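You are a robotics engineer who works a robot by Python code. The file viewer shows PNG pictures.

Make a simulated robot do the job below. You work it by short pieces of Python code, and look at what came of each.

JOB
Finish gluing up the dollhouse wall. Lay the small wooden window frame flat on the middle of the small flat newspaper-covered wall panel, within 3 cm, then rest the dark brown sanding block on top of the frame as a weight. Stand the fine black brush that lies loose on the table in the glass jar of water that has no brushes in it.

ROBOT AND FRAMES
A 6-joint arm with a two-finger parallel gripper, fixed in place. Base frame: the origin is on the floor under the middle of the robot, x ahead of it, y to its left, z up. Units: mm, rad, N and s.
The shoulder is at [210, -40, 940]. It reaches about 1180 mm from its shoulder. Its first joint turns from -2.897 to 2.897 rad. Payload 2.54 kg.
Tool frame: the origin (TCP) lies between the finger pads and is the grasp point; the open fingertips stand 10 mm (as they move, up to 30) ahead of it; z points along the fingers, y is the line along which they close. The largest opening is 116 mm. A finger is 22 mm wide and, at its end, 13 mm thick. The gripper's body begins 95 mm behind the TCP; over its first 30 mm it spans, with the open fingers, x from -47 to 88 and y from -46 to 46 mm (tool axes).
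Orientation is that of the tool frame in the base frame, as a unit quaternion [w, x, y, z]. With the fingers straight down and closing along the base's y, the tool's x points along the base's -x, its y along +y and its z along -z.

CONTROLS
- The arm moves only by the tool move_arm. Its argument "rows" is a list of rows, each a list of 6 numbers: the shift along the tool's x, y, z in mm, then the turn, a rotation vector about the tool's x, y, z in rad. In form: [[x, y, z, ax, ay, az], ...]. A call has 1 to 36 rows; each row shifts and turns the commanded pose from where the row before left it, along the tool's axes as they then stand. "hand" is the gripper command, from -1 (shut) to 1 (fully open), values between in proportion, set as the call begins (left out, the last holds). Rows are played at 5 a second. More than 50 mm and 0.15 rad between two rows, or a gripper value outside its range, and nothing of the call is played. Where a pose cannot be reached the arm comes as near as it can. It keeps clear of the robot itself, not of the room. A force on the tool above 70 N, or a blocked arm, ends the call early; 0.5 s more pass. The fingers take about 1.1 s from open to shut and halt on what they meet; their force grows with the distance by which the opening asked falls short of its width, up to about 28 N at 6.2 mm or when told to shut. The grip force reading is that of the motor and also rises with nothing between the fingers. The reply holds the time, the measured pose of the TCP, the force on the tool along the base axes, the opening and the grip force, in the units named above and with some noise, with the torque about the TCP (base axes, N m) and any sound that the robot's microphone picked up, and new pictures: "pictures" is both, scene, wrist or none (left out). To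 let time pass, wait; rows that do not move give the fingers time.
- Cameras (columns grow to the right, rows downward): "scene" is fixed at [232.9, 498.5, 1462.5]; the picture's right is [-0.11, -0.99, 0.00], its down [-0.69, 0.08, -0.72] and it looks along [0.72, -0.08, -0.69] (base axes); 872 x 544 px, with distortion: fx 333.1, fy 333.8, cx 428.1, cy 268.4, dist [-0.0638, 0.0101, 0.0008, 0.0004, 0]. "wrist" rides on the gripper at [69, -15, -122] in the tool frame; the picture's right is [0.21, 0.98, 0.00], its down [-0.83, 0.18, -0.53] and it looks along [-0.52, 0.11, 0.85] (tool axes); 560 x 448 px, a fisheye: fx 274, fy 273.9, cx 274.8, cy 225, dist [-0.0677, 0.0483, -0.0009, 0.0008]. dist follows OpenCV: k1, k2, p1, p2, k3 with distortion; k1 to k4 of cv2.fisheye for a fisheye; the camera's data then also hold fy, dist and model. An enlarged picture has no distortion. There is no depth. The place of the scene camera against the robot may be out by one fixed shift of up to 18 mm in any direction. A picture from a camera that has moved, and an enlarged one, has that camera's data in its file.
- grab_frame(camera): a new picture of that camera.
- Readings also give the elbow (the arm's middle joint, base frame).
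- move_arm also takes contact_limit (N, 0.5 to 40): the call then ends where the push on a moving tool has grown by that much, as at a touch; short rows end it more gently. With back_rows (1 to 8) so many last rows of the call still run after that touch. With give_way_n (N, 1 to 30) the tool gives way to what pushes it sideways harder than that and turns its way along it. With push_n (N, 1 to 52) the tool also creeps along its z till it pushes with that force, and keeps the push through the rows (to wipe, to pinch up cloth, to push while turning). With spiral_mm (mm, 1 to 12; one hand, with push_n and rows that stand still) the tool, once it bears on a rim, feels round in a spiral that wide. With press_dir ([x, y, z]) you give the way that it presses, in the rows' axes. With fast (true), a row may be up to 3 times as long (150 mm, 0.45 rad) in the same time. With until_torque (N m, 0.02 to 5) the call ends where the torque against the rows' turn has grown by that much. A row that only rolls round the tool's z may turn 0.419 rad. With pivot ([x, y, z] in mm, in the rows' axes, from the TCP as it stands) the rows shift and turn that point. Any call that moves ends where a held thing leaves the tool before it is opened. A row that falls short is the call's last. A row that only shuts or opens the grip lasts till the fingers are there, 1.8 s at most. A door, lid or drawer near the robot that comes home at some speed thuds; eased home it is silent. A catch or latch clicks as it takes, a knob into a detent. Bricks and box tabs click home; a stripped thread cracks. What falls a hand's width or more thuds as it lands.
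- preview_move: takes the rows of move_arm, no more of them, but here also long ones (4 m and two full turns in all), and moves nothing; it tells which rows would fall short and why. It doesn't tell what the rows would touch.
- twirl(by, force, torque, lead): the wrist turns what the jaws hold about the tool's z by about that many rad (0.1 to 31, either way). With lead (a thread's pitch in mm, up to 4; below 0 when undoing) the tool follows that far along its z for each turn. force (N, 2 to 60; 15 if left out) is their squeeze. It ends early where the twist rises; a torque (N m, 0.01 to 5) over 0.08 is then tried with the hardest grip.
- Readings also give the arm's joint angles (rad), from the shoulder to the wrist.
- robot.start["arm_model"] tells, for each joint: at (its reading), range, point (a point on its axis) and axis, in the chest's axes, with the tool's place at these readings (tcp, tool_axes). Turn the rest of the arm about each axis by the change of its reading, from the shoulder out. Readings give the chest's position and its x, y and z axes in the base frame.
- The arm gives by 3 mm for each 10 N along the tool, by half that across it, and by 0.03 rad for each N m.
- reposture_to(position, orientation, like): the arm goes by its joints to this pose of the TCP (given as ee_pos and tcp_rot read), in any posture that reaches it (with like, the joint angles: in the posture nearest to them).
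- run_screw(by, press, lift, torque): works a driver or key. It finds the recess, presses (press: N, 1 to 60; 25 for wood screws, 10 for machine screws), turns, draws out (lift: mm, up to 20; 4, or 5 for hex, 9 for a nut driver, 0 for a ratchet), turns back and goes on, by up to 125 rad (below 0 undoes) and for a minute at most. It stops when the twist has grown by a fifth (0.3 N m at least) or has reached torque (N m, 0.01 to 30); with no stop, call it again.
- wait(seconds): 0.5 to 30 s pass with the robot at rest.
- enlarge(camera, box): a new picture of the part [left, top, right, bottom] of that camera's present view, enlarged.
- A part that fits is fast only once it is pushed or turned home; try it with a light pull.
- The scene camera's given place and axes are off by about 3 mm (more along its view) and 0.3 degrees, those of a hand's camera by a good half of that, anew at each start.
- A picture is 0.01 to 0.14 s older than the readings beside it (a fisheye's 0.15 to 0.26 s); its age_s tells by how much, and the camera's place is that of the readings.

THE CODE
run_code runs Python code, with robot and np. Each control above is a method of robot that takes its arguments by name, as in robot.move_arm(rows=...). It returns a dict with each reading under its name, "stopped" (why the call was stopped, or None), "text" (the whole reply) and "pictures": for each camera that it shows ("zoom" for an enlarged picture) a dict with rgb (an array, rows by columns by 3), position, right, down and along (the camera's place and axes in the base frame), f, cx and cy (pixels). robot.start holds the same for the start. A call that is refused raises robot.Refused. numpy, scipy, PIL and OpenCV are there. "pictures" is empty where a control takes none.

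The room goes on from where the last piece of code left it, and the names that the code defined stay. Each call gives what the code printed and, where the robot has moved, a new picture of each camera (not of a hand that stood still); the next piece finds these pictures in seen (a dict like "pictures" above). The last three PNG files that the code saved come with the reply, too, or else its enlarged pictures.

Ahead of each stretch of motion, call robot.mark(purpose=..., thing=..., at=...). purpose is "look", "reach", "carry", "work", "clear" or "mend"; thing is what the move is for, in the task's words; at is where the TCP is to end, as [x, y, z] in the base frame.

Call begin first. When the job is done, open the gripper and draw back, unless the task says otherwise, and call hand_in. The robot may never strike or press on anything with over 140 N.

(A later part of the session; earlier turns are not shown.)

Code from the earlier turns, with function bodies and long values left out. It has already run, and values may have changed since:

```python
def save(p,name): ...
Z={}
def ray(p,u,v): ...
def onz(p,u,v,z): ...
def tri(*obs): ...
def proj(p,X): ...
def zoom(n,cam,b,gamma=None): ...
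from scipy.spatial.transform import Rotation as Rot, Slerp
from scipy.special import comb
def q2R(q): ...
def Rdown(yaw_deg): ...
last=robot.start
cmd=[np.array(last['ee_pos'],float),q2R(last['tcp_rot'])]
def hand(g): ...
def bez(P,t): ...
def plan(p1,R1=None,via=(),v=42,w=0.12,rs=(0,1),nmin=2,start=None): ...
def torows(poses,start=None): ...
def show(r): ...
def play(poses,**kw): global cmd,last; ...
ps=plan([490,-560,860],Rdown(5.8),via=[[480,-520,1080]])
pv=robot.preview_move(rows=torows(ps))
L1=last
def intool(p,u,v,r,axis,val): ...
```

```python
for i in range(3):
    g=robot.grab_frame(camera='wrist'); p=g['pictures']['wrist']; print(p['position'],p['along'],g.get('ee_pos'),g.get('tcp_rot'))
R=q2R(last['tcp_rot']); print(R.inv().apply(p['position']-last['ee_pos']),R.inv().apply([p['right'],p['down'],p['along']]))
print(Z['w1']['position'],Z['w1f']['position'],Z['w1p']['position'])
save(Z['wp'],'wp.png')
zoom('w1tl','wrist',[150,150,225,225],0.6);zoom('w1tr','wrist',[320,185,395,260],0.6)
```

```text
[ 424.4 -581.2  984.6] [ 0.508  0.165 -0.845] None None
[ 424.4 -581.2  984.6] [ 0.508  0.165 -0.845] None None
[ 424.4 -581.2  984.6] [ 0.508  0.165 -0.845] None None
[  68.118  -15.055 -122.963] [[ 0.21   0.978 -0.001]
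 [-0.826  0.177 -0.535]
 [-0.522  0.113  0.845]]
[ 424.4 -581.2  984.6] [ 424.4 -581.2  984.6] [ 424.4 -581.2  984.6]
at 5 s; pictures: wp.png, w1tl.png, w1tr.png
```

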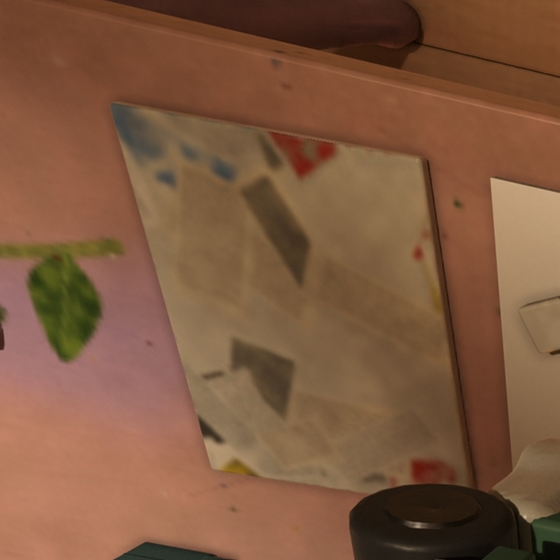

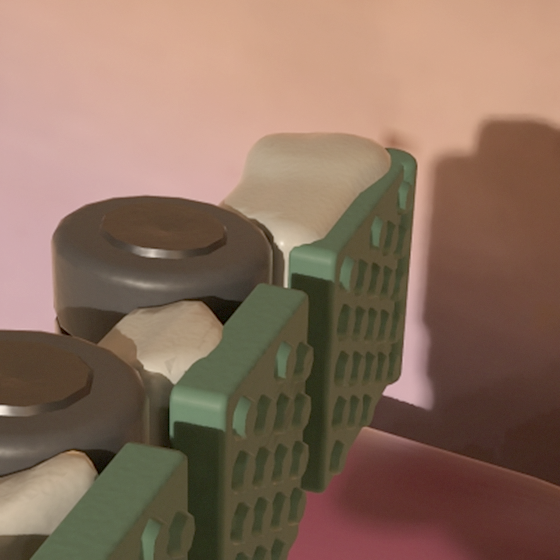

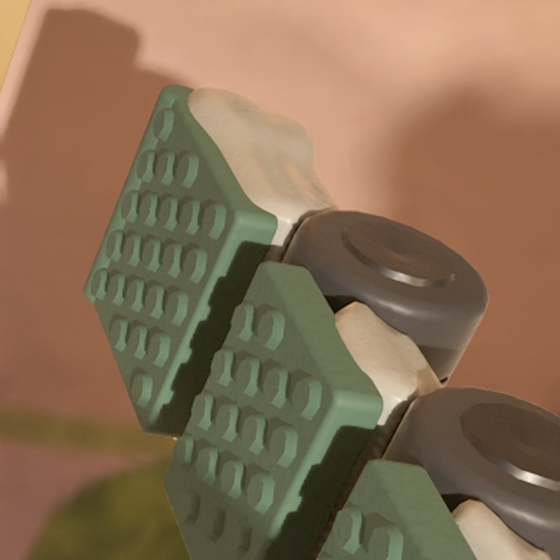

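```python
from scipy.optimize import least_squares
PTS={
'f0':[('w1f',159,48),('wf',132,168),('sf',793,398)],
'f1':[('w1f',500,129),('wf',316,190),('sf',584,457)],
'f2':[('w1f',366,533),('wf',429,447),('sf',167,122)],
'f3':[('w1f',80,477),('wf',263,428),('sf',367,73)],
'p0':[('w1p',179,74),('wp',110,101),('sp',787,441)],
'p1':[('w1p',438,147),('wp',424,157),('sp',469,499)],
'p2':[('w1p',8,336),('wp',212,468),('sp',379,55)],
'pa':[('w1p',226,229),('wp',305,286),('sp',463,299)],
'paper':[('w1p',485,167),('wp',491,177),('sp',388,504)],
'pencil':[('w1p',312,442),('wtl',450,355)],
'sheet1':[('w1p',226,496),('sk',548,521),('wk',360,76)],
't_a':[('sf',577,122),('wf',126,356)],'t_b':[('sf',527,20),('wf',104,417)],
't_c':[('sp',390,461),('wp',458,204)],'t_d':[('sp',539,181),('wp',150,343)],
't_e':[('b',457,283),('wj',313,114)],'t_f':[('c',386,120),('wb',83,438)],
't_g':[('sb',385,120),('wb2',212,375)],'t_h':[('sb',126,87),('wb2',367,436)],'t_i':[('sb',716,245),('wb2',53,241)],
't_j':[('b',615,178),('wlamp',440,259)],
'k0':[('sk',627,441),('wk',247,121)],'k1':[('sk',203,267),('wk',500,347)],
'btip':[('sb',811,375),('wb2',66,144)],'bend':[('sb',72,177),('wb2',458,386)],
}
FING=[('wtl',58,-1,[(427,158),(427,360),(320,250),(329,463)]),('wt',58,1,[(113,104),(52,234),None,(108,336)]),
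('w1tl',41,-1,[(416,155),(401,372),(333,255),(324,491)]),('w1tr',41,1,[(163,87),(84,290),(237,214),(143,432)])]
CAM_T=np.array([69,-15,-122.]); 
def axes(p): return np.array([p['right'],p['down'],p['along']],float).T
A0=q2R(robot.start['tcp_rot']).inv().as_matrix()@axes(Z['wt']); A1=q2R(L1['tcp_rot']).inv().as_matrix()@axes(Z['w1'])
CAM_R=Rot.from_matrix((A0+A1)/2).as_matrix()
def isscene(p): return abs(p['position'][2]-1462.5)<1
def key(p): return tuple(np.round(p['position'],1))
def corr(p,cal,e=None):
    q=dict(p); A=axes(p)
    if isscene(p): q['position']=p['position']+cal[6:9]; A=A@Rot.from_rotvec(cal[9:12]).as_matrix()
    else:
        q['position']=p['position']+A@cal[0:3]; A=A@Rot.from_rotvec(cal[3:6]).as_matrix()
        if e is not None: q['position']=q['position']+e[:3]; A=Rot.from_rotvec(e[3:]).as_matrix()@A
    q['right'],q['down'],q['along']=A.T; return q
def camdir(p,u,v): return np.linalg.solve(axes(p),ray(p,u,v)[1])
def bundle(usef=True,ztab=None):
    names=list(PTS); keys=sorted({key(Z[o[0]]) for n in names for o in PTS[n] if not isscene(Z[o[0]])})
    gaps=sorted({f[1] for f in FING})
    X0=np.array([tri(*[(Z[a],u,v) for a,u,v in PTS[n]])[0] for n in names])
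    x0=np.r_[np.zeros(12),750,11,24,0,[10]*len(gaps),np.zeros(6*len(keys)),X0.ravel()]; o1=16+len(gaps); o2=o1+6*len(keys)
    obs=[(i,a,camdir(Z[a],u,v)) for i,n in enumerate(names) for a,u,v in PTS[n]]
    ims={a for _,a,_ in obs}
    def res(x):
        cal=x[:12]; E=x[o1:o2].reshape(-1,6); X=x[o2:].reshape(-1,3)
        r=[cal[:3]/np.array([2,2,3]),cal[3:6]/0.0035,cal[6:9]/9,cal[9:12]/0.005,(E/np.array([.6]*3+[.0015]*3)).ravel(),[(x[13]-11)/1,x[15]/1]]
        C={a:corr(Z[a],cal,None if isscene(Z[a]) else E[keys.index(key(Z[a]))]) for a in ims}
        for i,a,d in obs:
            w=X[i]-C[a]['position']; r.append((w/np.linalg.norm(w)-axes(C[a])@d)/(2/Z[a]['f']+0.0003))
        for i,n in enumerate(names):
            if n.startswith('t_'): r.append([(X[i,2]-x[12])/0.3])
        if ztab: r.append([(x[12]-ztab[0])/ztab[1]])
        for a,g,s,uv in FING:
            for j,c in enumerate(uv):
                if c is None: continue
                P=np.array([x[13]*(1,-1)[j%2],s*(g+x[15]),x[16+gaps.index(g)]-x[14]*(j//2)])
                w=P-CAM_T-CAM_R@cal[:3]; r.append((w/np.linalg.norm(w)-CAM_R@Rot.from_rotvec(cal[3:6]).as_matrix()@camdir(Z[a],*c))/(0.003 if usef else 1))
        return np.concatenate(r)
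    s=least_squares(res,x0,x_scale='jac'); x=s.x; sd=np.sqrt(np.diag(np.linalg.pinv(s.jac.T@s.jac)))
    print('cost',2*s.cost,len(s.fun),'\nwrist',x[:3],x[3:6]*1e3,'scene',x[6:9],x[9:12]*1e3,'\ntable',x[12],sd[12],'fing',x[13:o1],gaps,sd[13:o1]); print(x[o1:o2].reshape(-1,6)*[1,1,1,1e3,1e3,1e3])
    return x[:12],dict(zip(keys,x[o1:o2].reshape(-1,6))),dict(zip(names,x[o2:].reshape(-1,3)))
for uf in (False,True):
    CAL,EE,X=bundle(uf); print({k:v.round(1).tolist() for k,v in X.items()})
```

```text
cost 6.416475814205933 261 
wrist [ 0.643 -0.012 -0.529] [-0.889 -0.512 -1.23 ] scene [  5.685 -11.701  -3.889] [-0.073  2.164 -1.349] 
table 763.1428971806522 4.002253700034111 fing [11.    23.103  0.001 21.389  7.267] [41, 58] [  1.    141.122   1.    135.893 121.344]
[[-0.012  0.045  0.134  0.032 -0.367 -0.141]
 [-0.013  0.007 -0.117 -0.208  0.145  0.281]]
{'f0': [450.6, -578.3, 772.3], 'f1': [444.4, -519.3, 772.6], 'f2': [523.9, -510.8, 773.2], 'f3': [530.3, -570.1, 772.5], 'p0': [484.2, -411.4, 767.8], 'p1': [478.2, -280.9, 768.2], 'p2': [652.7, -403.4, 769.3], 'pa': [547.0, -340.9, 770.5], 'paper': [480.0, -252.0, 768.3], 'pencil': [680.4, -173.4, 772.8], 'sheet1': [759.8, -176.3, 769.4], 't_a': [517.4, -619.2, 763.1], 't_b': [542.1, -637.2, 763.1], 't_c': [495.8, -270.5, 763.1], 't_d': [593.9, -423.9, 763.1], 't_e': [1161.4, 22.5, 763.1], 't_f': [1104.6, -331.2, 763.1], 't_g': [1035.5, 178.8, 763.1], 't_h': [1058.6, 249.0, 763.1], 't_i': [973.1, 102.3, 763.2], 't_j': [1323.7, -201.8, 763.1], 'k0': [782.2, -212.3, 775.8], 'k1': [869.4, -123.5, 774.5], 'btip': [916.0, 96.0, 767.9], 'bend': [1016.8, 273.6, 766.8]}
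cost 27.1530836025806 261 
wrist [1.922 0.516 0.087] [ 0.86  -0.186 -1.852] scene [  5.951 -10.669  -4.914] [-0.998  2.213 -2.147] 
table 762.3792627301523 3.926380435700208 fing [10.835 22.991  0.759 21.634  7.943] [41, 58] [0.18  0.515 0.6   2.956 2.789]
[[-0.024  0.045  0.124  0.152 -0.42  -0.191]
 [-0.003  0.003 -0.102 -0.17   0.098  0.256]]
{'f0': [450.6, -577.0, 772.0], 'f1': [444.3, -517.9, 772.3], 'f2': [523.9, -509.4, 772.8], 'f3': [530.3, -568.7, 772.2], 'p0': [484.1, -410.0, 767.4], 'p1': [478.0, -279.6, 767.8], 'p2': [652.5, -402.0, 768.7], 'pa': [546.8, -339.6, 770.0], 'paper': [479.8, -250.7, 767.9], 'pencil': [680.1, -171.9, 772.0], 'sheet1': [759.4, -174.8, 768.6], 't_a': [517.5, -618.4, 762.4], 't_b': [542.3, -636.4, 762.4], 't_c': [495.6, -269.4, 762.4], 't_d': [593.9, -422.7, 762.4], 't_e': [1159.9, 24.3, 762.4], 't_f': [1103.6, -329.1, 762.4], 't_g': [1034.2, 180.3, 762.4], 't_h': [1057.2, 250.4, 762.4], 't_i': [972.0, 103.8, 762.4], 't_j': [1321.9, -199.6, 762.4], 'k0': [781.6, -210.6, 775.4], 'k1': [868.6, -121.8, 773.9], 'btip': [915.0, 97.6, 767.3], 'bend': [1015.5, 275.0, 766.0]}
at 5 s; pictures: none, as the robot has not moved
```

```python
def tipz(g): return 30-55+np.sqrt(55**2-(g/2-15.6)**2)
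def line(p1,step,start=None):
    p0,R=start or cmd; p1=np.array(p1,float); n=max(1,int(np.ceil(np.linalg.norm(p1-p0)/step)))
    return [(p0+(p1-p0)*(i+1)/n,R) for i in range(n)]
robot.mark(purpose="reach",thing="small wooden window frame",at=[488,-543.5,791])
r=play(plan([488,-543.7,803],Rdown(6),via=[[488,-543.7,835]],v=20),hand=hand(74))
zoom('w2','wrist',[190,130,380,300],0.7)
```

```text
{'stopped': None, 'time_s': 6.5, 'ee_pos': [490.1, -543.8, 804.8], 'tcp_rot': [0.0, -0.056, 0.998, 0.0], 'force': [0.6, -0.2, 0.0], 'ft_torque': [-0.01, 0.02, -0.01], 'finger_gap': 74.0, 'grasp_force': 0.1, 'joint angles': [1.063, 0.469, 0.0, 2.381, -0.002, 1.569, -1.173]}
  > joints allow a turn about the tool's z of: [4.189, -1.745]
err [ 2.1 -0.1  1.8] [-0.     0.     0.007]
at 7 s; pictures: scene, wrist, w2.png
```

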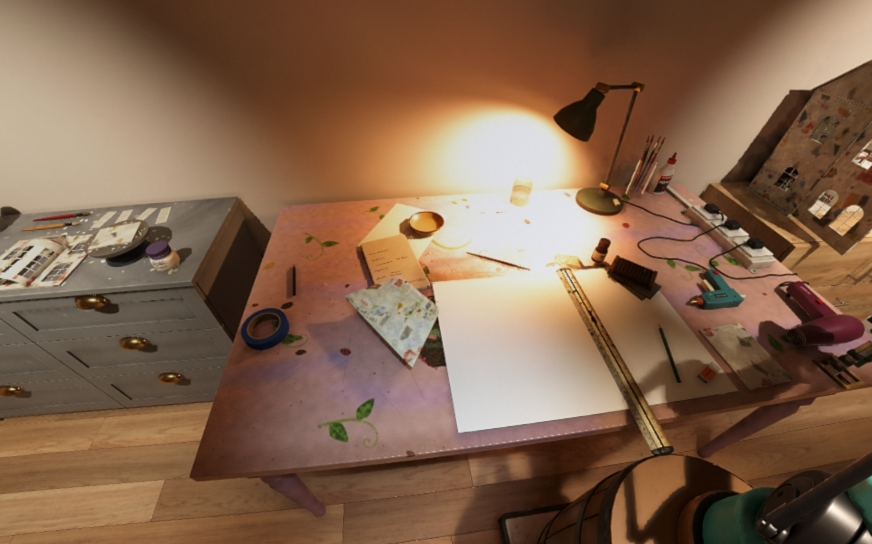

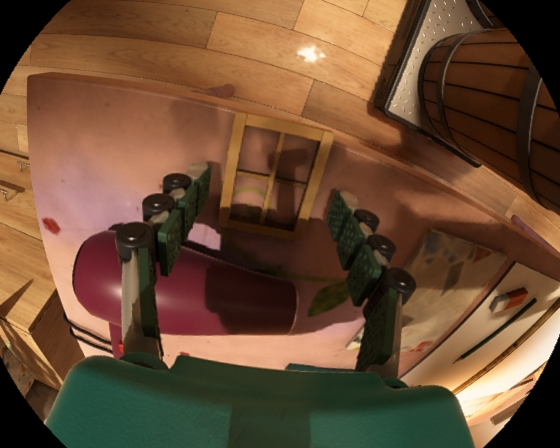

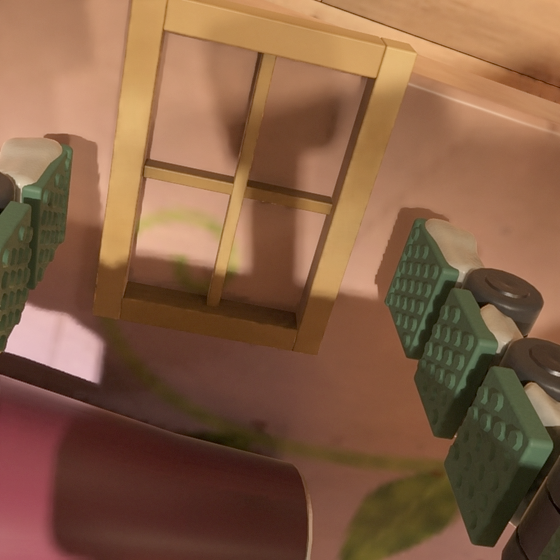

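```python
PTS['f1'].append(('w2',416,52));PTS['f2'].append(('w2',318,355));PTS['f3'].append(('w2',93,315))
CAL,EE,X=bundle(); print({k:v.round(1).tolist() for k,v in X.items()})
print(Z['w2']['position']-q2R(last['tcp_rot']).apply(CAM_T))
```

```text
cost 39.114295402438096 276 
wrist [1.829 0.493 0.152] [ 1.038  0.392 -1.775] scene [ 5.516 -9.619 -4.512] [-1.225  1.478 -1.819] 
table 760.8694522254865 3.8755528575898053 fing [10.835 23.     0.765 21.733  8.034] [41, 58] [0.18  0.514 0.6   2.954 2.787]
[[-0.011  0.137  0.025  0.662 -0.322 -0.076]
 [-0.062  0.563  0.641  0.705 -0.285 -0.003]
 [ 0.049 -0.657 -0.646 -1.27   0.311  0.188]]
{'f0': [450.8, -577.8, 769.9], 'f1': [444.8, -518.9, 770.2], 'f2': [524.2, -509.9, 770.5], 'f3': [530.8, -569.3, 770.1], 'p0': [484.3, -410.2, 765.7], 'p1': [478.2, -279.5, 766.3], 'p2': [653.2, -402.1, 767.0], 'pa': [547.2, -339.6, 768.4], 'paper': [479.9, -250.6, 766.3], 'pencil': [680.7, -171.7, 770.4], 'sheet1': [760.2, -174.5, 767.0], 't_a': [517.7, -618.4, 760.9], 't_b': [542.5, -636.4, 760.9], 't_c': [495.8, -269.3, 760.9], 't_d': [594.2, -422.7, 760.9], 't_e': [1161.3, 25.1, 760.9], 't_f': [1104.7, -328.7, 760.9], 't_g': [1035.6, 181.5, 760.9], 't_h': [1058.6, 251.8, 760.9], 't_i': [973.2, 104.8, 760.9], 't_j': [1323.5, -198.9, 760.9], 'k0': [782.5, -210.4, 773.6], 'k1': [869.6, -121.3, 772.3], 'btip': [916.0, 98.5, 765.8], 'bend': [1016.6, 276.3, 764.7]}
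[ 490.489 -543.975  804.   ]
at 7 s; pictures: none, as the robot has not moved
```

```python
ps=line([488,-543.7,778],3)
ps.append((ps[-1][0]+[0,0,4.5],ps[-1][1]))
r=play(ps,contact_limit=3,back_rows=1)
print(r['text'])
zoom('w3','wrist',[180,110,370,290],0.7)
```

```text
{'stopped': None, 'time_s': 9.2, 'ee_pos': [487.5, -542.5, 788.3], 'tcp_rot': [-0.001, -0.056, 0.998, 0.0], 'force': [0.0, -0.9, 0.0], 'ft_torque': [-0.01, -0.01, -0.03], 'finger_gap': 74.0, 'grasp_force': 0.1, 'joint angles': [1.063, 0.492, 0.0, 2.416, -0.002, 1.569, -1.173]}
  > joints allow a turn about the tool's z of: [4.189, -1.745]
  > a touch in row 9; it went on from row 10
cmd reset
err [-0.5  1.2  5.8] [-0.     0.002  0.007]
time_s: 9.2
ee_pos: [487.5, -542.5, 788.3]
tcp_rot: [-0.001, -0.056, 0.998, 0.0]
force: [0.0, -0.9, 0.0]
ft_torque: [-0.01, -0.01, -0.03]
finger_gap: 74.0
grasp_force: 0.1
joint angles: [1.063, 0.492, 0.0, 2.416, -0.002, 1.569, -1.173]
elbow: [313.5, -224.0, 1331.4]
joints allow a turn about the tool's z of: [4.189, -1.745]
a touch in row 9; it went on from row 10
chest position: [210.6, -1.4, 939.3]
chest axes: [[1.0, 0.0, -0.0007], [0.0, 1.0, 0.0016], [0.0007, -0.0016, 1.0]]
at 9 s; pictures: scene, wrist, w3.png
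```

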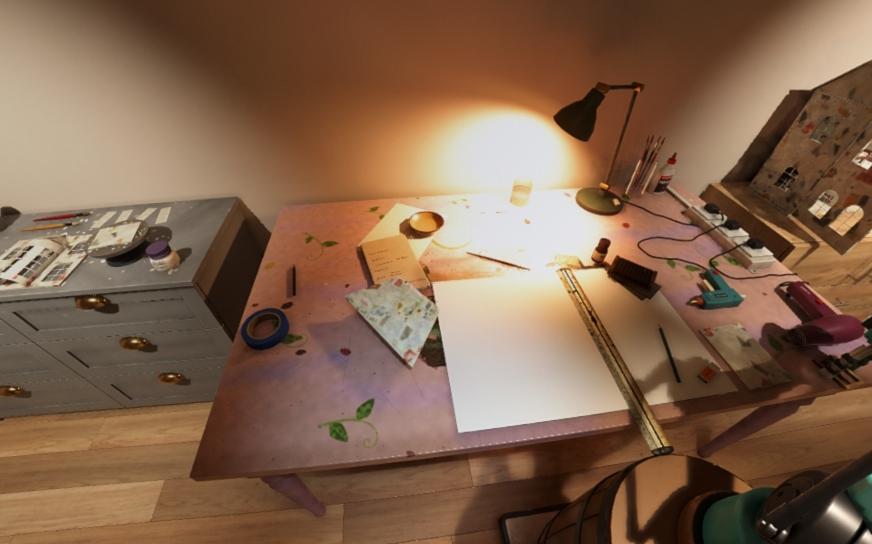

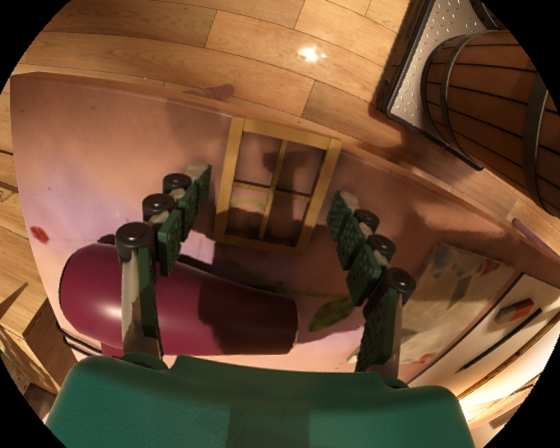

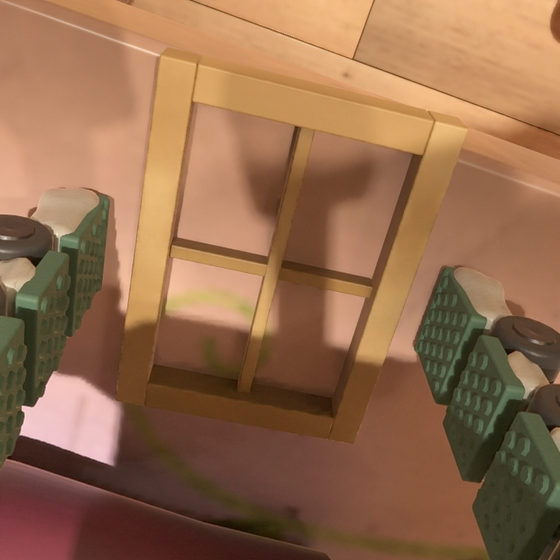

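```python
def still(n): return [(cmd[0].copy(),cmd[1])]*n
cmd=[np.array([488,-543.5,788.3]),Rdown(6)]
r=play(still(2),hand=hand(55.5))
zoom('w4','wrist',[180,110,370,290],0.7)
for n,uv in zip(['f0','f1','f2','f3'],[(160,55),(467,128),(354,443),(116,401)]): PTS[n].append(('w3',*uv))
CAL,EE,X=bundle(ztab=(760,1)); print({k:v.round(1).tolist() for k,v in X.items()})
def C(n):
    p=Z[n] if isinstance(n,str) else n
    return corr(p,CAL,EE.get(key(p)))
print(onz(C('sp'),100,94,766),(X['p1']+X['p2'])/2)
```

```text
{'stopped': None, 'time_s': 10.9, 'ee_pos': [487.9, -542.5, 788.0], 'tcp_rot': [-0.001, -0.056, 0.998, 0.0], 'force': [-0.6, -0.2, -0.1], 'ft_torque': [-0.02, 0.0, -0.02], 'finger_gap': 60.0, 'grasp_force': 16.2, 'joint angles': [1.063, 0.494, 0.0, 2.416, -0.002, 1.571, -1.171]}
  > mean force: [0.06, 0.15, 0.2]
  > joints allow a turn about the tool's z of: [4.189, -1.745]
err [-0.1  1.  -0.3] [-0.     0.002  0.007]
cost 45.97804179273809 295 
wrist [1.885 0.301 0.611] [ 1.672  0.048 -1.689] scene [ 5.609 -9.79  -5.106] [-1.687  1.935 -2.148] 
table 760.0771317927993 0.9680139855413951 fing [10.832 23.014  0.762 22.278  8.574] [41, 58] [0.18  0.514 0.599 2.481 2.271]
[[-0.033  0.09   0.07   0.377 -0.32  -0.137]
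 [ 0.46  -0.368 -0.471 -0.383 -0.177 -0.227]
 [-0.264  0.799  0.826  0.955 -0.186  0.082]
 [-0.188 -0.477 -0.43  -0.94   0.509  0.325]]
{'f0': [450.3, -577.8, 770.3], 'f1': [444.3, -518.6, 770.6], 'f2': [523.6, -509.8, 770.8], 'f3': [530.2, -569.2, 770.5], 'p0': [483.9, -410.3, 765.8], 'p1': [477.7, -279.7, 766.2], 'p2': [652.6, -402.3, 766.9], 'pa': [546.7, -339.8, 768.4], 'paper': [479.5, -250.8, 766.3], 'pencil': [680.2, -172.0, 770.2], 'sheet1': [759.6, -174.9, 766.7], 't_a': [517.5, -619.8, 760.1], 't_b': [542.4, -637.8, 760.1], 't_c': [495.6, -270.0, 760.1], 't_d': [594.1, -423.6, 760.1], 't_e': [1160.9, 24.6, 760.1], 't_f': [1104.5, -329.4, 760.1], 't_g': [1035.2, 180.9, 760.1], 't_h': [1058.2, 251.2, 760.1], 't_i': [972.8, 104.2, 760.1], 't_j': [1323.1, -199.5, 760.1], 'k0': [782.0, -210.8, 773.3], 'k1': [869.1, -121.8, 771.8], 'btip': [915.6, 98.0, 765.1], 'bend': [1016.3, 275.7, 763.8]}
[ 648.349 -275.207  766.   ] [ 565.164 -340.971  766.571]
at 11 s; pictures: scene, wrist, w4.png
```

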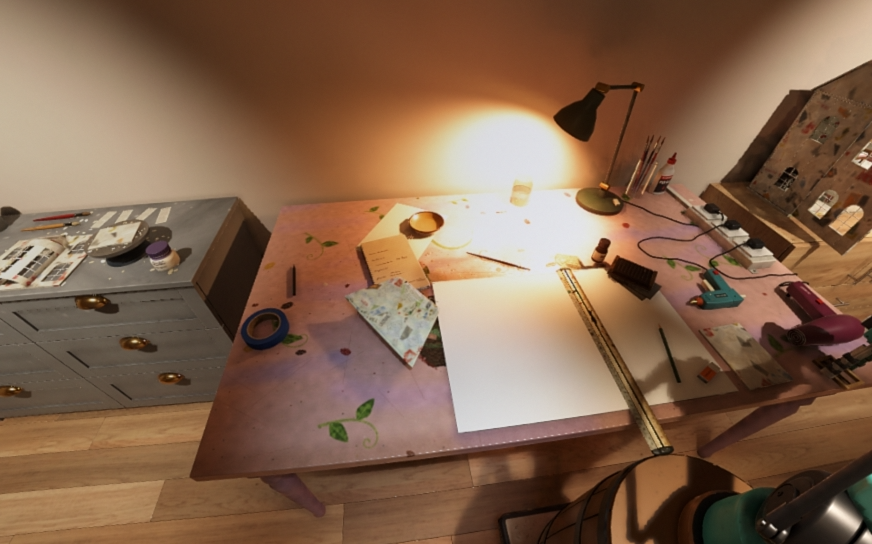

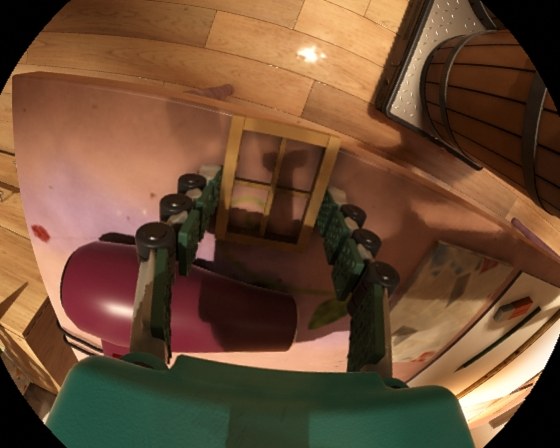

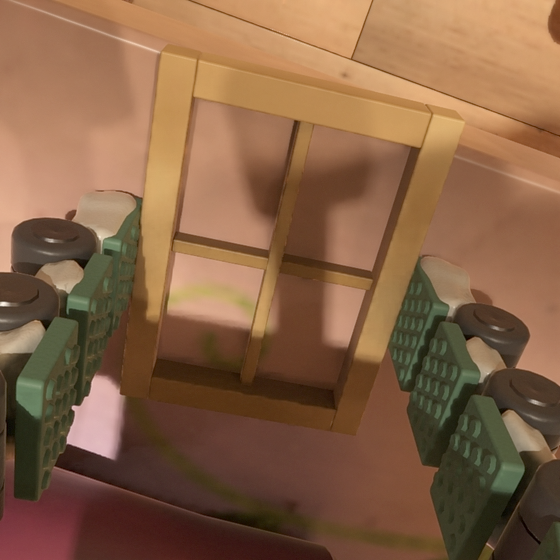

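```python
ps=plan([566,-341.5,803],Rdown(2.3),via=[[488,-543,885],[490,-440,880],[566,-341.5,885]],v=28)
print(np.array([p for p,_ in ps]).round())
robot.mark(purpose="carry",thing="small wooden window frame",at=[566,-341.5,794])
r=play(ps)
zoom('w5','wrist',[130,50,440,340],0.7)
```

```text
[[ 488. -543.  794.]
 [ 488. -541.  809.]
 [ 489. -533.  831.]
 [ 492. -515.  850.]
 [ 497. -492.  863.]
 [ 504. -468.  869.]
 [ 512. -443.  872.]
 [ 523. -419.  871.]
 [ 534. -395.  867.]
 [ 545. -373.  858.]
 [ 557. -355.  843.]
 [ 564. -344.  824.]
 [ 566. -342.  809.]
 [ 566. -342.  803.]]
{'stopped': None, 'time_s': 14.1, 'ee_pos': [566.9, -341.0, 804.4], 'tcp_rot': [-0.002, -0.022, 1.0, -0.001], 'force': [0.0, -0.3, -0.1], 'ft_torque': [0.08, -0.02, 0.0], 'finger_gap': 60.0, 'grasp_force': 16.0, 'joint angles': [0.698, 0.295, 0.0, 2.496, -0.003, 1.571, -0.74]}
  > joints allow a turn about the tool's z of: [3.665, -2.269]
err [0.9 0.5 1.4] [-0.002  0.004  0.004]
at 14 s; pictures: scene, wrist, w5.png
```

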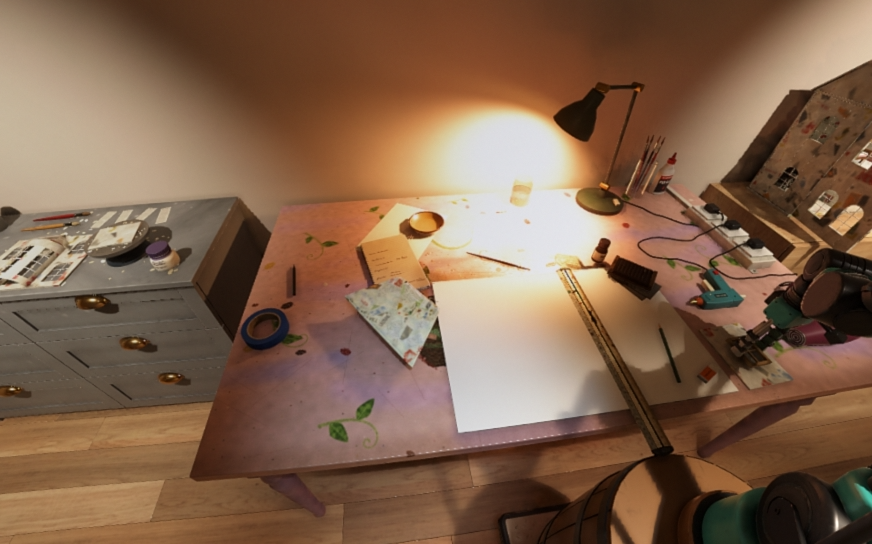

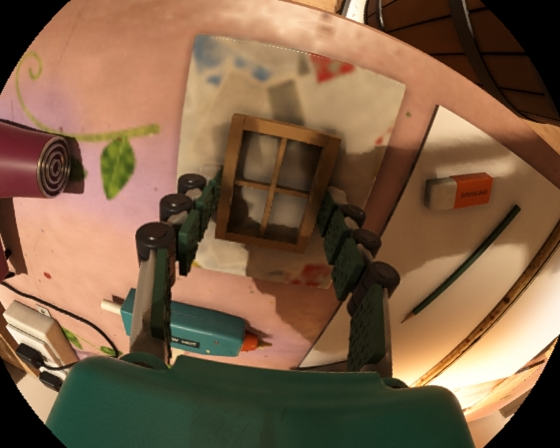

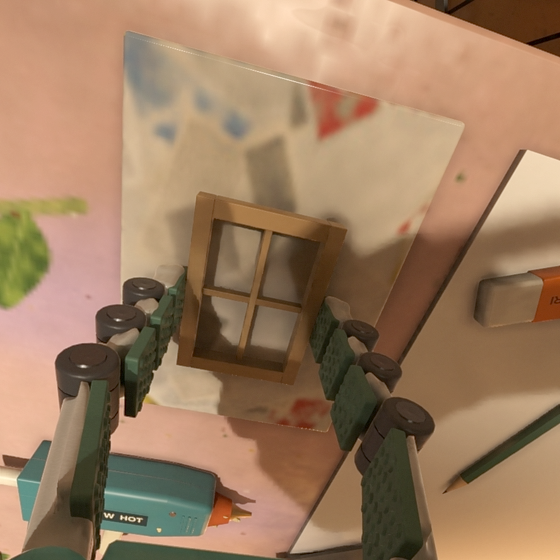

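```python
c=C('w5'); pc=[onz(c,*uv,766) for uv in [(124,31),(465,125),(329,431)]]; print(pc,(pc[0]+pc[2])/2)
fc=[onz(c,*uv,786) for uv in [(198,192),(347,229),(293,384),(177,364)]]; print(fc,np.mean(fc,0))
r=play(line([566,-341.5,789],2),contact_limit=2)
```

```text
[array([ 483.431, -410.045,  766.   ]), array([ 477.598, -281.375,  766.   ]), array([ 644.1  , -272.625,  766.   ])] [ 563.766 -341.335  766.   ]
[array([ 523.967, -374.373,  786.   ]), array([ 522.253, -316.144,  786.   ]), array([ 599.952, -312.763,  786.   ]), array([ 602.778, -370.854,  786.   ])] [ 562.238 -343.533  786.   ]
{'stopped': "stopped in row 6: the force on the tool changed by as much as was asked; the commanded pose now lies on the row's line, as far along as the tool got", 'time_s': 15.7, 'ee_pos': [566.9, -340.0, 797.7], 'tcp_rot': [-0.002, -0.022, 1.0, -0.001], 'force': [0.2, -0.4, -0.1], 'ft_torque': [-0.01, 0.01, -0.02], 'finger_gap': 60.0, 'grasp_force': 15.8, 'joint angles': [0.696, 0.307, 0.0, 2.517, -0.003, 1.571, -0.738]}
  > joints allow a turn about the tool's z of: [3.665, -2.269]
  > stopped in row 6: the force on the tool changed by as much as was asked; the commanded pose now lies on the row's line, as far along as the tool got
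cmd reset
err [0.9 1.5 8.7] [-0.002  0.004  0.004]
at 16 s; pictures: scene, wrist
```

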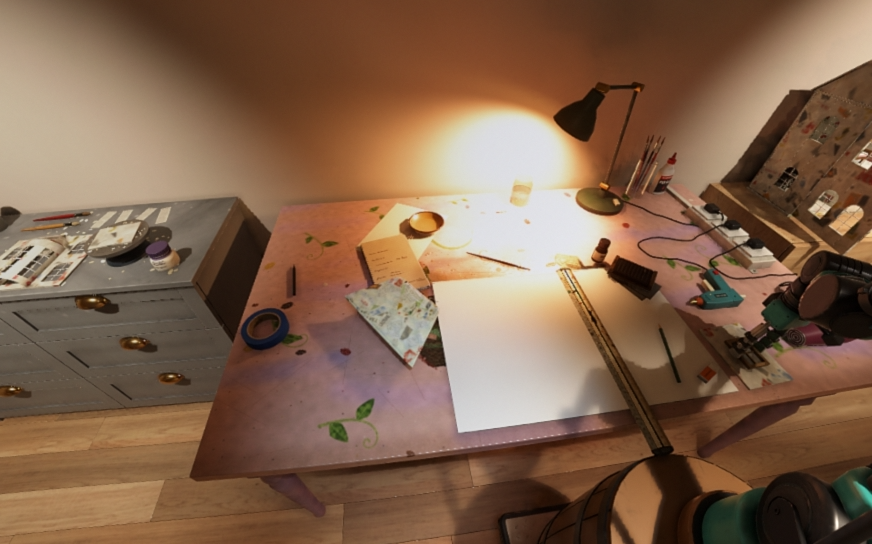

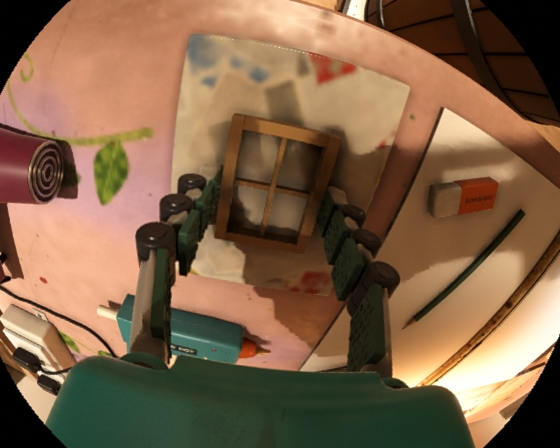

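```python
zoom('w6','wrist',[180,100,370,290],0.7); print(Z['w6']['position']-q2R(last['tcp_rot']).apply(CAM_T))
zoom('s6','scene',[715,325,785,375],0.6)
for s,w in [((627,441),(247,121)),((203,267),(500,347)),((628,511),(290,65)),((548,521),(360,76)),((582,346),(265,213)),((311,236),(428,359)),((364,126),(282,443)),((629,229),(133,296)),((700,255),(82,262)),((300,100),(325,462)),((658,243),(107,272)),((335,118),(314,441))]:
    print(tri((C('sk'),*s),(C('wk'),*w)))
print('ink cap',tri((C('c'),290,187),(C('wb'),310,415)))
print(onz(C('wk'),77,247,773))
```

```text
[ 567.691 -342.535  797.494]
(array([ 782. , -210.8,  773.3]), [0.0, 0.0])
(array([ 869.1, -121.8,  771.8]), [0.1, 0.1])
(array([ 758. , -197.3,  769.9]), [0.3, 0.3])
(array([ 760.6, -175.6,  765.5]), [0.1, 0.1])
(array([ 800.8, -196.3,  797. ]), [0.1, 0.1])
(array([ 856.3, -140.9,  796.3]), [0.1, 0.1])
(array([ 912.8, -193.9,  790.5]), [2.7, 2.7])
(array([ 847.8, -241.9,  797. ]), [0.3, 0.3])
(array([ 835.9, -258.4,  796.1]), [0.9, 0.9])
(array([ 926.6, -180.3,  787.5]), [0.1, 0.1])
(array([ 845.6, -253.5,  790.7]), [0.4, 0.4])
(array([ 912.5, -183. ,  791.3]), [0.2, 0.2])
ink cap (array([ 944.7, -132.7,  834.8]), [1.5, 1.5])
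[ 852.393 -271.947  773.   ]
at 16 s; pictures: w6.png, s6.png
```

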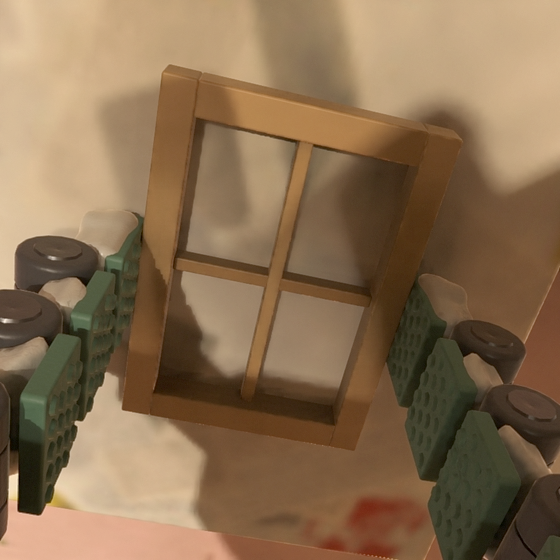

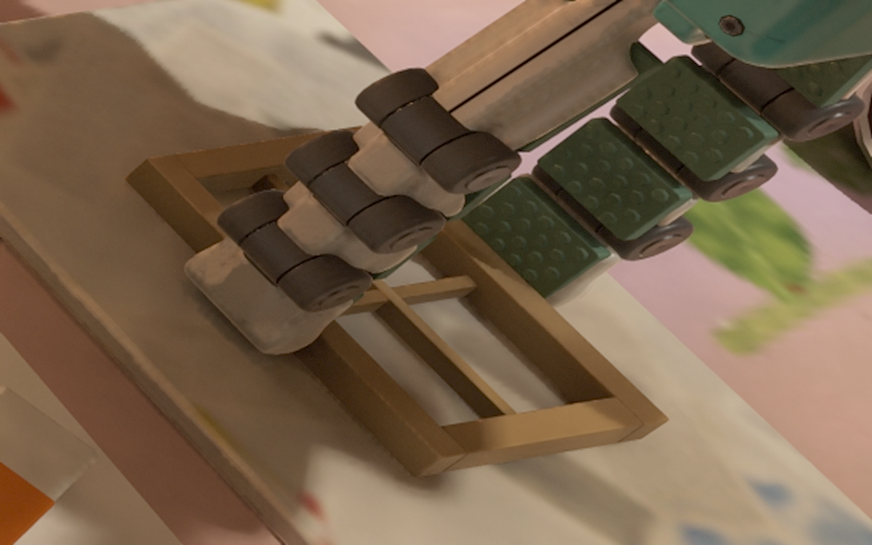

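```python
cmd=[np.array([566,-341.5,797.]),Rdown(2.3)]
robot.mark(purpose="clear",thing="small wooden window frame",at=[566,-341.5,795])
p=np.array([566,-341.5,795.])
r=play([(p,cmd[1])]*3,hand=hand(76))
if r['finger_gap']>70:
    robot.mark(purpose="reach",thing="dark brown sanding block",at=[853,-193,800])
    ps=plan([853,-193,865],Rdown(45.6),via=[[566,-341.5,920],[800,-220,940]],v=36,rs=(0.1,1))
    r=play(ps,hand=hand(104))
    zoom('w7','wrist',[150,70,420,340],0.5)
```

```text
{'stopped': None, 'time_s': 16.7, 'ee_pos': [567.7, -341.0, 795.0], 'tcp_rot': [-0.002, -0.022, 1.0, -0.001], 'force': [0.0, 0.1, -0.2], 'ft_torque': [0.03, -0.01, 0.01], 'finger_gap': 75.9, 'grasp_force': 0.1, 'joint angles': [0.698, 0.314, 0.0, 2.524, -0.003, 1.571, -0.738]}
  > mean force: [0.45, 0.45, 1.14]
  > joints allow a turn about the tool's z of: [3.665, -2.269]
err [1.7 0.5 0. ] [-0.002  0.004  0.004]
{'stopped': None, 'time_s': 20.1, 'ee_pos': [853.9, -192.0, 864.6], 'tcp_rot': [-0.001, -0.39, 0.921, -0.001], 'force': [-0.4, 0.9, 0.2], 'ft_torque': [0.0, -0.04, 0.01], 'finger_gap': 104.1, 'grasp_force': 0.1, 'joint angles': [0.23, 0.538, 0.0, 2.136, -0.003, 1.571, -1.031]}
  > joints allow a turn about the tool's z of: [4.014, -1.92]
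err [ 0.9  1.  -0.4] [-0.003  0.001  0.005]
at 20 s; pictures: scene, wrist, w7.png
```

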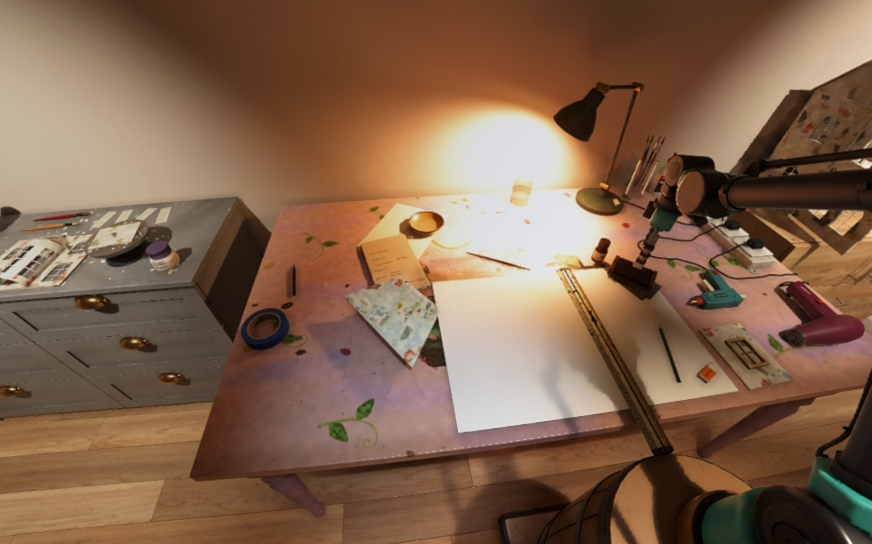

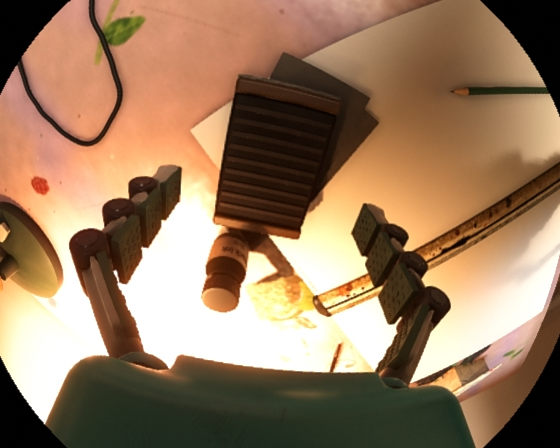

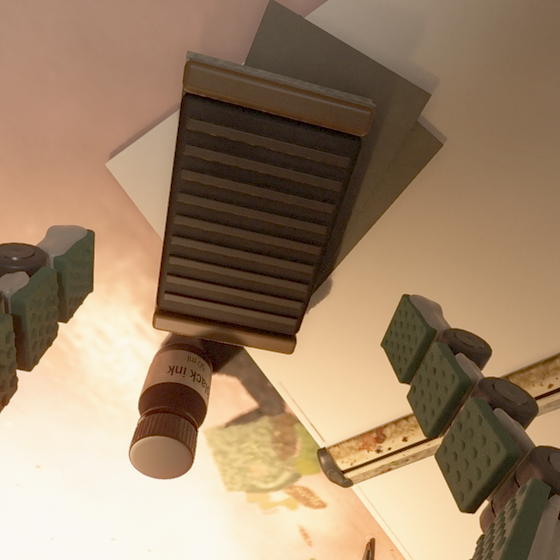

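```python
S7=dict(seen)
c=C('w7')
print('k0',tri((c,376,102),(C('sk'),627,441),(C('wk'),247,121)))
print('k2',tri((c,188,51),(C('wk'),93,217)),tri((c,188,51),(C('wk'),77,247)),onz(c,188,51,772))
print('sheet',tri((c,432,94),(C('sk'),628,511),(C('wk'),290,65)),tri((c,444,142),(C('sk'),548,521),(C('wk'),360,76)))
print('ribs',tri((c,347,164),(C('sk'),582,346),(C('wk'),265,213)),tri((c,188,126),(C('sk'),629,229),(C('wk'),133,296)),tri((c,296,326),(C('sk'),311,236),(C('wk'),428,359)),tri((c,164,298),(C('sk'),364,126)))
print('clamp',tri((c,153,325),(C('sk'),300,100),(C('wk'),325,462)),tri((c,184,84),(C('sk'),700,255),(C('wk'),82,262)),onz(c,293,353,791),onz(c,371,124,791))
print('cap',tri((c,162,457),(C('c'),290,187),(C('wb'),310,415)))
zoom('s7','scene',[700,318,796,392],0.7); zoom('w7k','wrist',[205,65,355,245],0.4); zoom('s7k','scene',[600,215,680,300],0.5)
```

```text
k0 (array([ 779.9, -209.3,  775.6]), [0.6, 0.9, 0.5])
k2 (array([ 837.3, -266.2,  772.3]), [0.6, 0.6]) (array([ 835.9, -264.3,  789.9]), [1.3, 1.3]) [ 837.117 -266.738  772.   ]
sheet (array([ 757.4, -197.7,  770.2]), [1.3, 0.9, 0.5]) (array([ 758.8, -175.1,  767.1]), [1.4, 1.1, 0.4])
ribs (array([ 802.3, -197.8,  795.1]), [0.6, 0.4, 0.8]) (array([ 849.9, -244. ,  794.6]), [0.7, 0.4, 1.1]) (array([ 857.2, -141.2,  795.8]), [0.6, 0.5, 0.1]) (array([ 905.7, -188.1,  793.8]), [0.1, 0.1])
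clamp (array([ 922.5, -177.8,  791. ]), [0.7, 1.1, 1.2]) (array([ 839.9, -259.5,  793.4]), [3.4, 2.9, 0.7]) [ 868.393 -123.92   791.   ] [ 786.838 -206.262  791.   ]
cap (array([ 942.5, -131.8,  835.9]), [1.1, 2.1, 1.0])
at 20 s; pictures: s7.png, w7k.png, s7k.png
```

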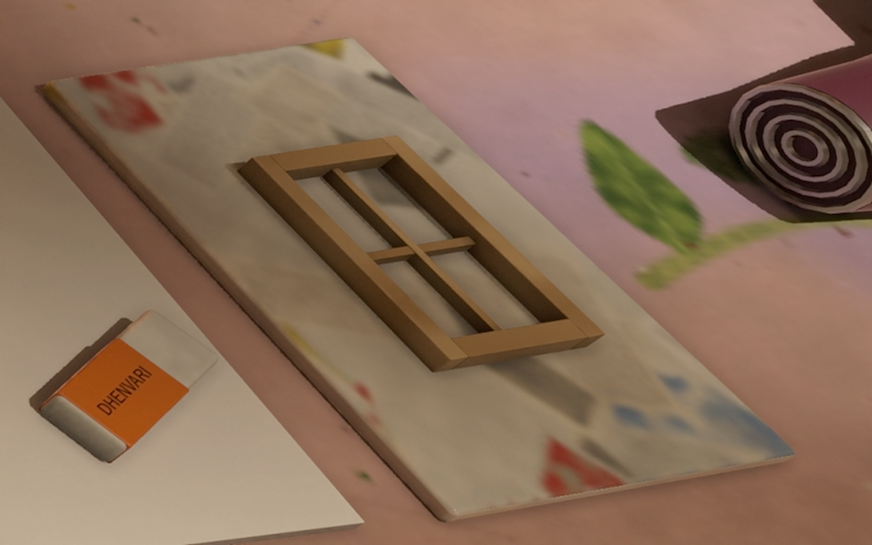

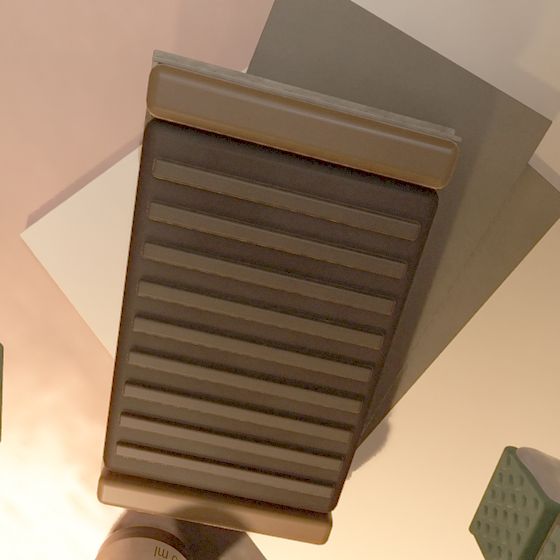

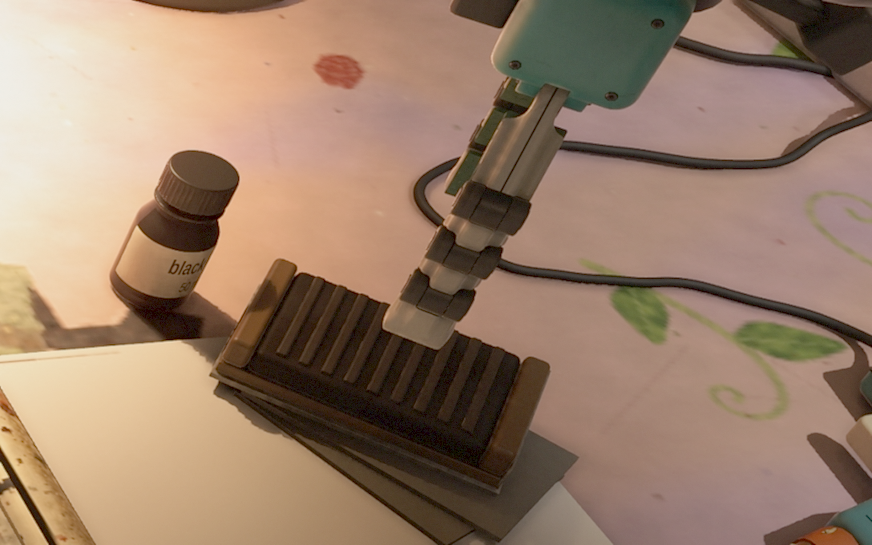

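```python
fc=[onz(C('s7'),*uv,776) for uv in [(605,334),(449,361),(251,159),(397,135)]]; print(fc,np.mean(fc,0))
r=play(plan([853.3,-193.3,798],v=22))
r=play(still(2),hand=hand(68))
zoom('w8','wrist',[140,70,420,320],0.5); zoom('s8','scene',[596,235,676,305],0.5)
```

```text
[array([ 526.197, -374.852,  776.   ]), array([ 523.121, -314.173,  776.   ]), array([ 602.669, -310.578,  776.   ]), array([ 606.062, -371.221,  776.   ])] [ 564.512 -342.706  776.   ]
{'stopped': None, 'time_s': 21.7, 'ee_pos': [855.4, -191.9, 796.6], 'tcp_rot': [-0.001, -0.39, 0.921, 0.0], 'force': [0.0, 0.2, 0.2], 'ft_torque': [0.0, 0.0, -0.01], 'finger_gap': 104.1, 'grasp_force': 0.0, 'joint angles': [0.23, 0.628, 0.0, 2.278, -0.003, 1.571, -1.03]}
  > joints allow a turn about the tool's z of: [4.014, -1.92]
err [ 2.1  1.4 -1.4] [-0.001  0.002  0.005]
{'stopped': None, 'time_s': 23.4, 'ee_pos': [855.0, -191.5, 799.7], 'tcp_rot': [0.0, -0.39, 0.921, -0.001], 'force': [1.7, 1.0, 4.2], 'ft_torque': [-0.03, -0.04, 0.04], 'finger_gap': 76.0, 'grasp_force': 27.2, 'joint angles': [0.229, 0.625, 0.0, 2.276, -0.003, 1.569, -1.03]}
  > mean force: [0.5, 0.72, 2.72]
  > joints allow a turn about the tool's z of: [4.014, -1.92]
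err [1.7 1.8 1.7] [-0.002 -0.001  0.005]
at 23 s; pictures: scene, wrist, w8.png, s8.png
```

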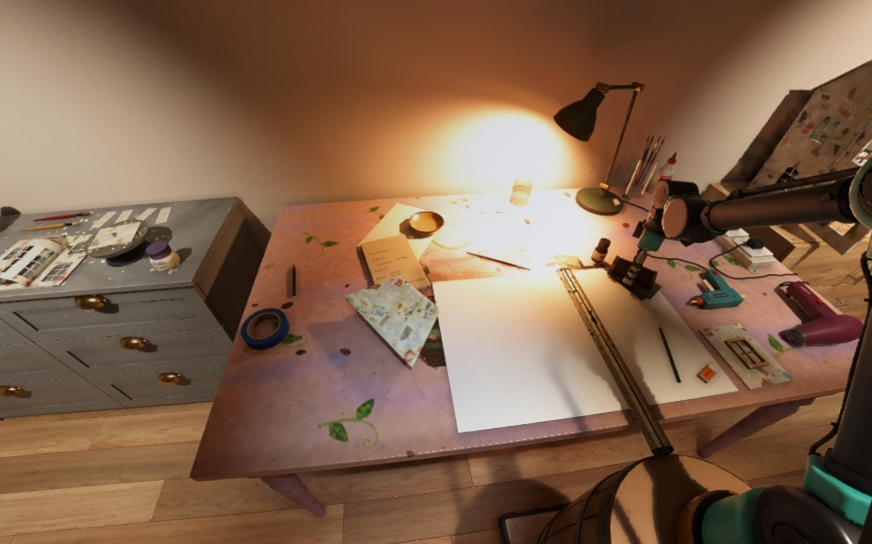

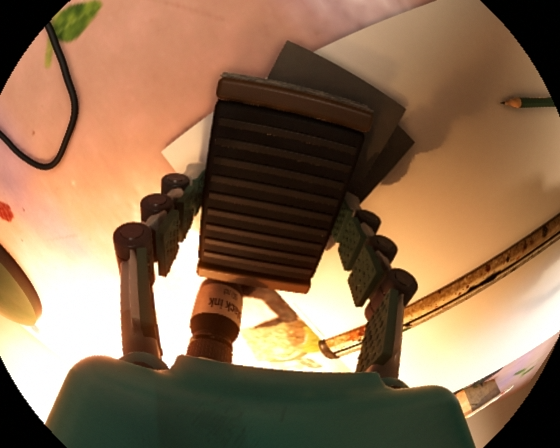

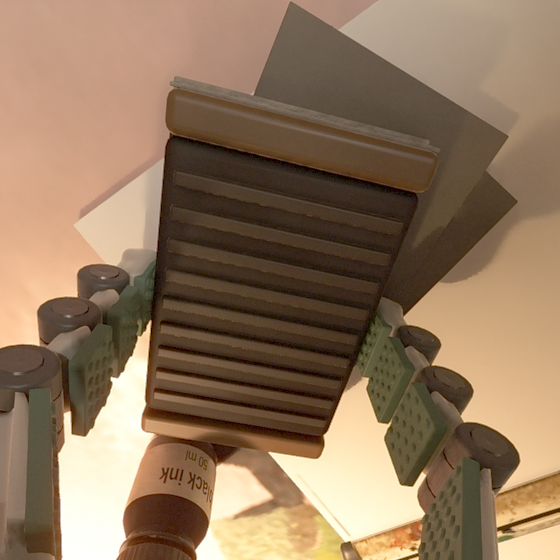

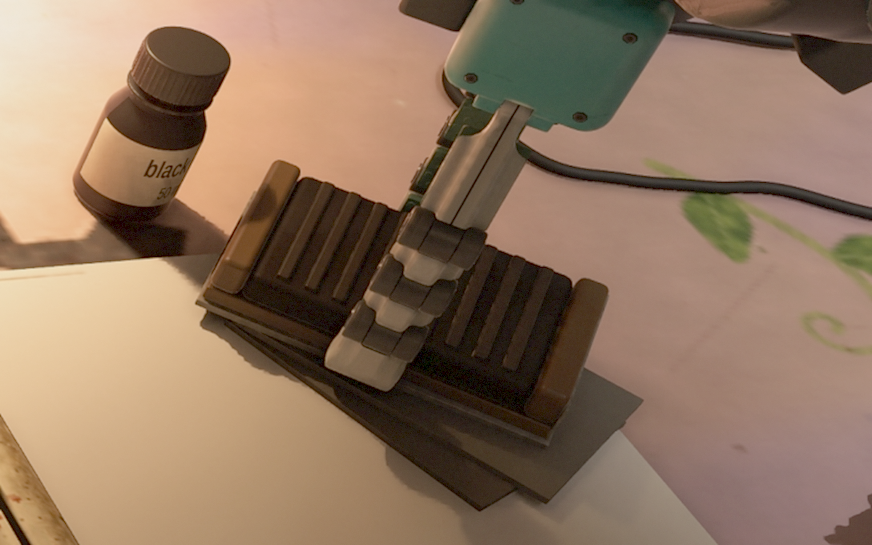

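```python
ps=plan([565,-342.7,816],Rdown(2.5),via=[[850,-196,900],[740,-260,890],[565,-342.7,910]],v=32,rs=(0.25,0.95))
print(np.array([np.r_[p,(R*Rdown(0).inv()).as_rotvec(degrees=True)[2]] for p,R in ps]).round())
robot.mark(purpose="carry",thing="dark brown sanding block",at=[565,-342.7,806])
r=play(ps)
zoom('w9','wrist',[140,30,440,320],0.6); zoom('s9','scene',[700,312,796,392],0.6); zoom('s9k','scene',[596,235,676,305],0.5)
```

```text
[[ 853. -194.  805.   46.]
 [ 850. -195.  822.   46.]
 [ 838. -202.  845.   46.]
 [ 818. -214.  863.   46.]
 [ 794. -227.  874.   45.]
 [ 768. -241.  881.   42.]
 [ 742. -254.  885.   37.]
 [ 715. -268.  887.   32.]
 [ 689. -282.  887.   27.]
 [ 662. -295.  885.   21.]
 [ 636. -308.  881.   15.]
 [ 610. -321.  873.   10.]
 [ 586. -333.  859.    5.]
 [ 570. -340.  839.    3.]
 [ 565. -343.  823.    3.]
 [ 565. -343.  816.    3.]]
{'stopped': None, 'time_s': 27.0, 'ee_pos': [565.0, -342.5, 816.7], 'tcp_rot': [-0.003, -0.025, 1.0, 0.002], 'force': [-0.9, -0.1, -1.6], 'ft_torque': [-0.02, 0.0, -0.02], 'finger_gap': 76.0, 'grasp_force': 28.0, 'joint angles': [0.703, 0.265, 0.0, 2.461, -0.002, 1.573, -0.752]}
  > joints allow a turn about the tool's z of: [3.665, -2.269]
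err [0.  0.2 0.7] [0.004 0.006 0.006]
at 27 s; pictures: scene, wrist, w9.png, s9.png, s9k.png
```

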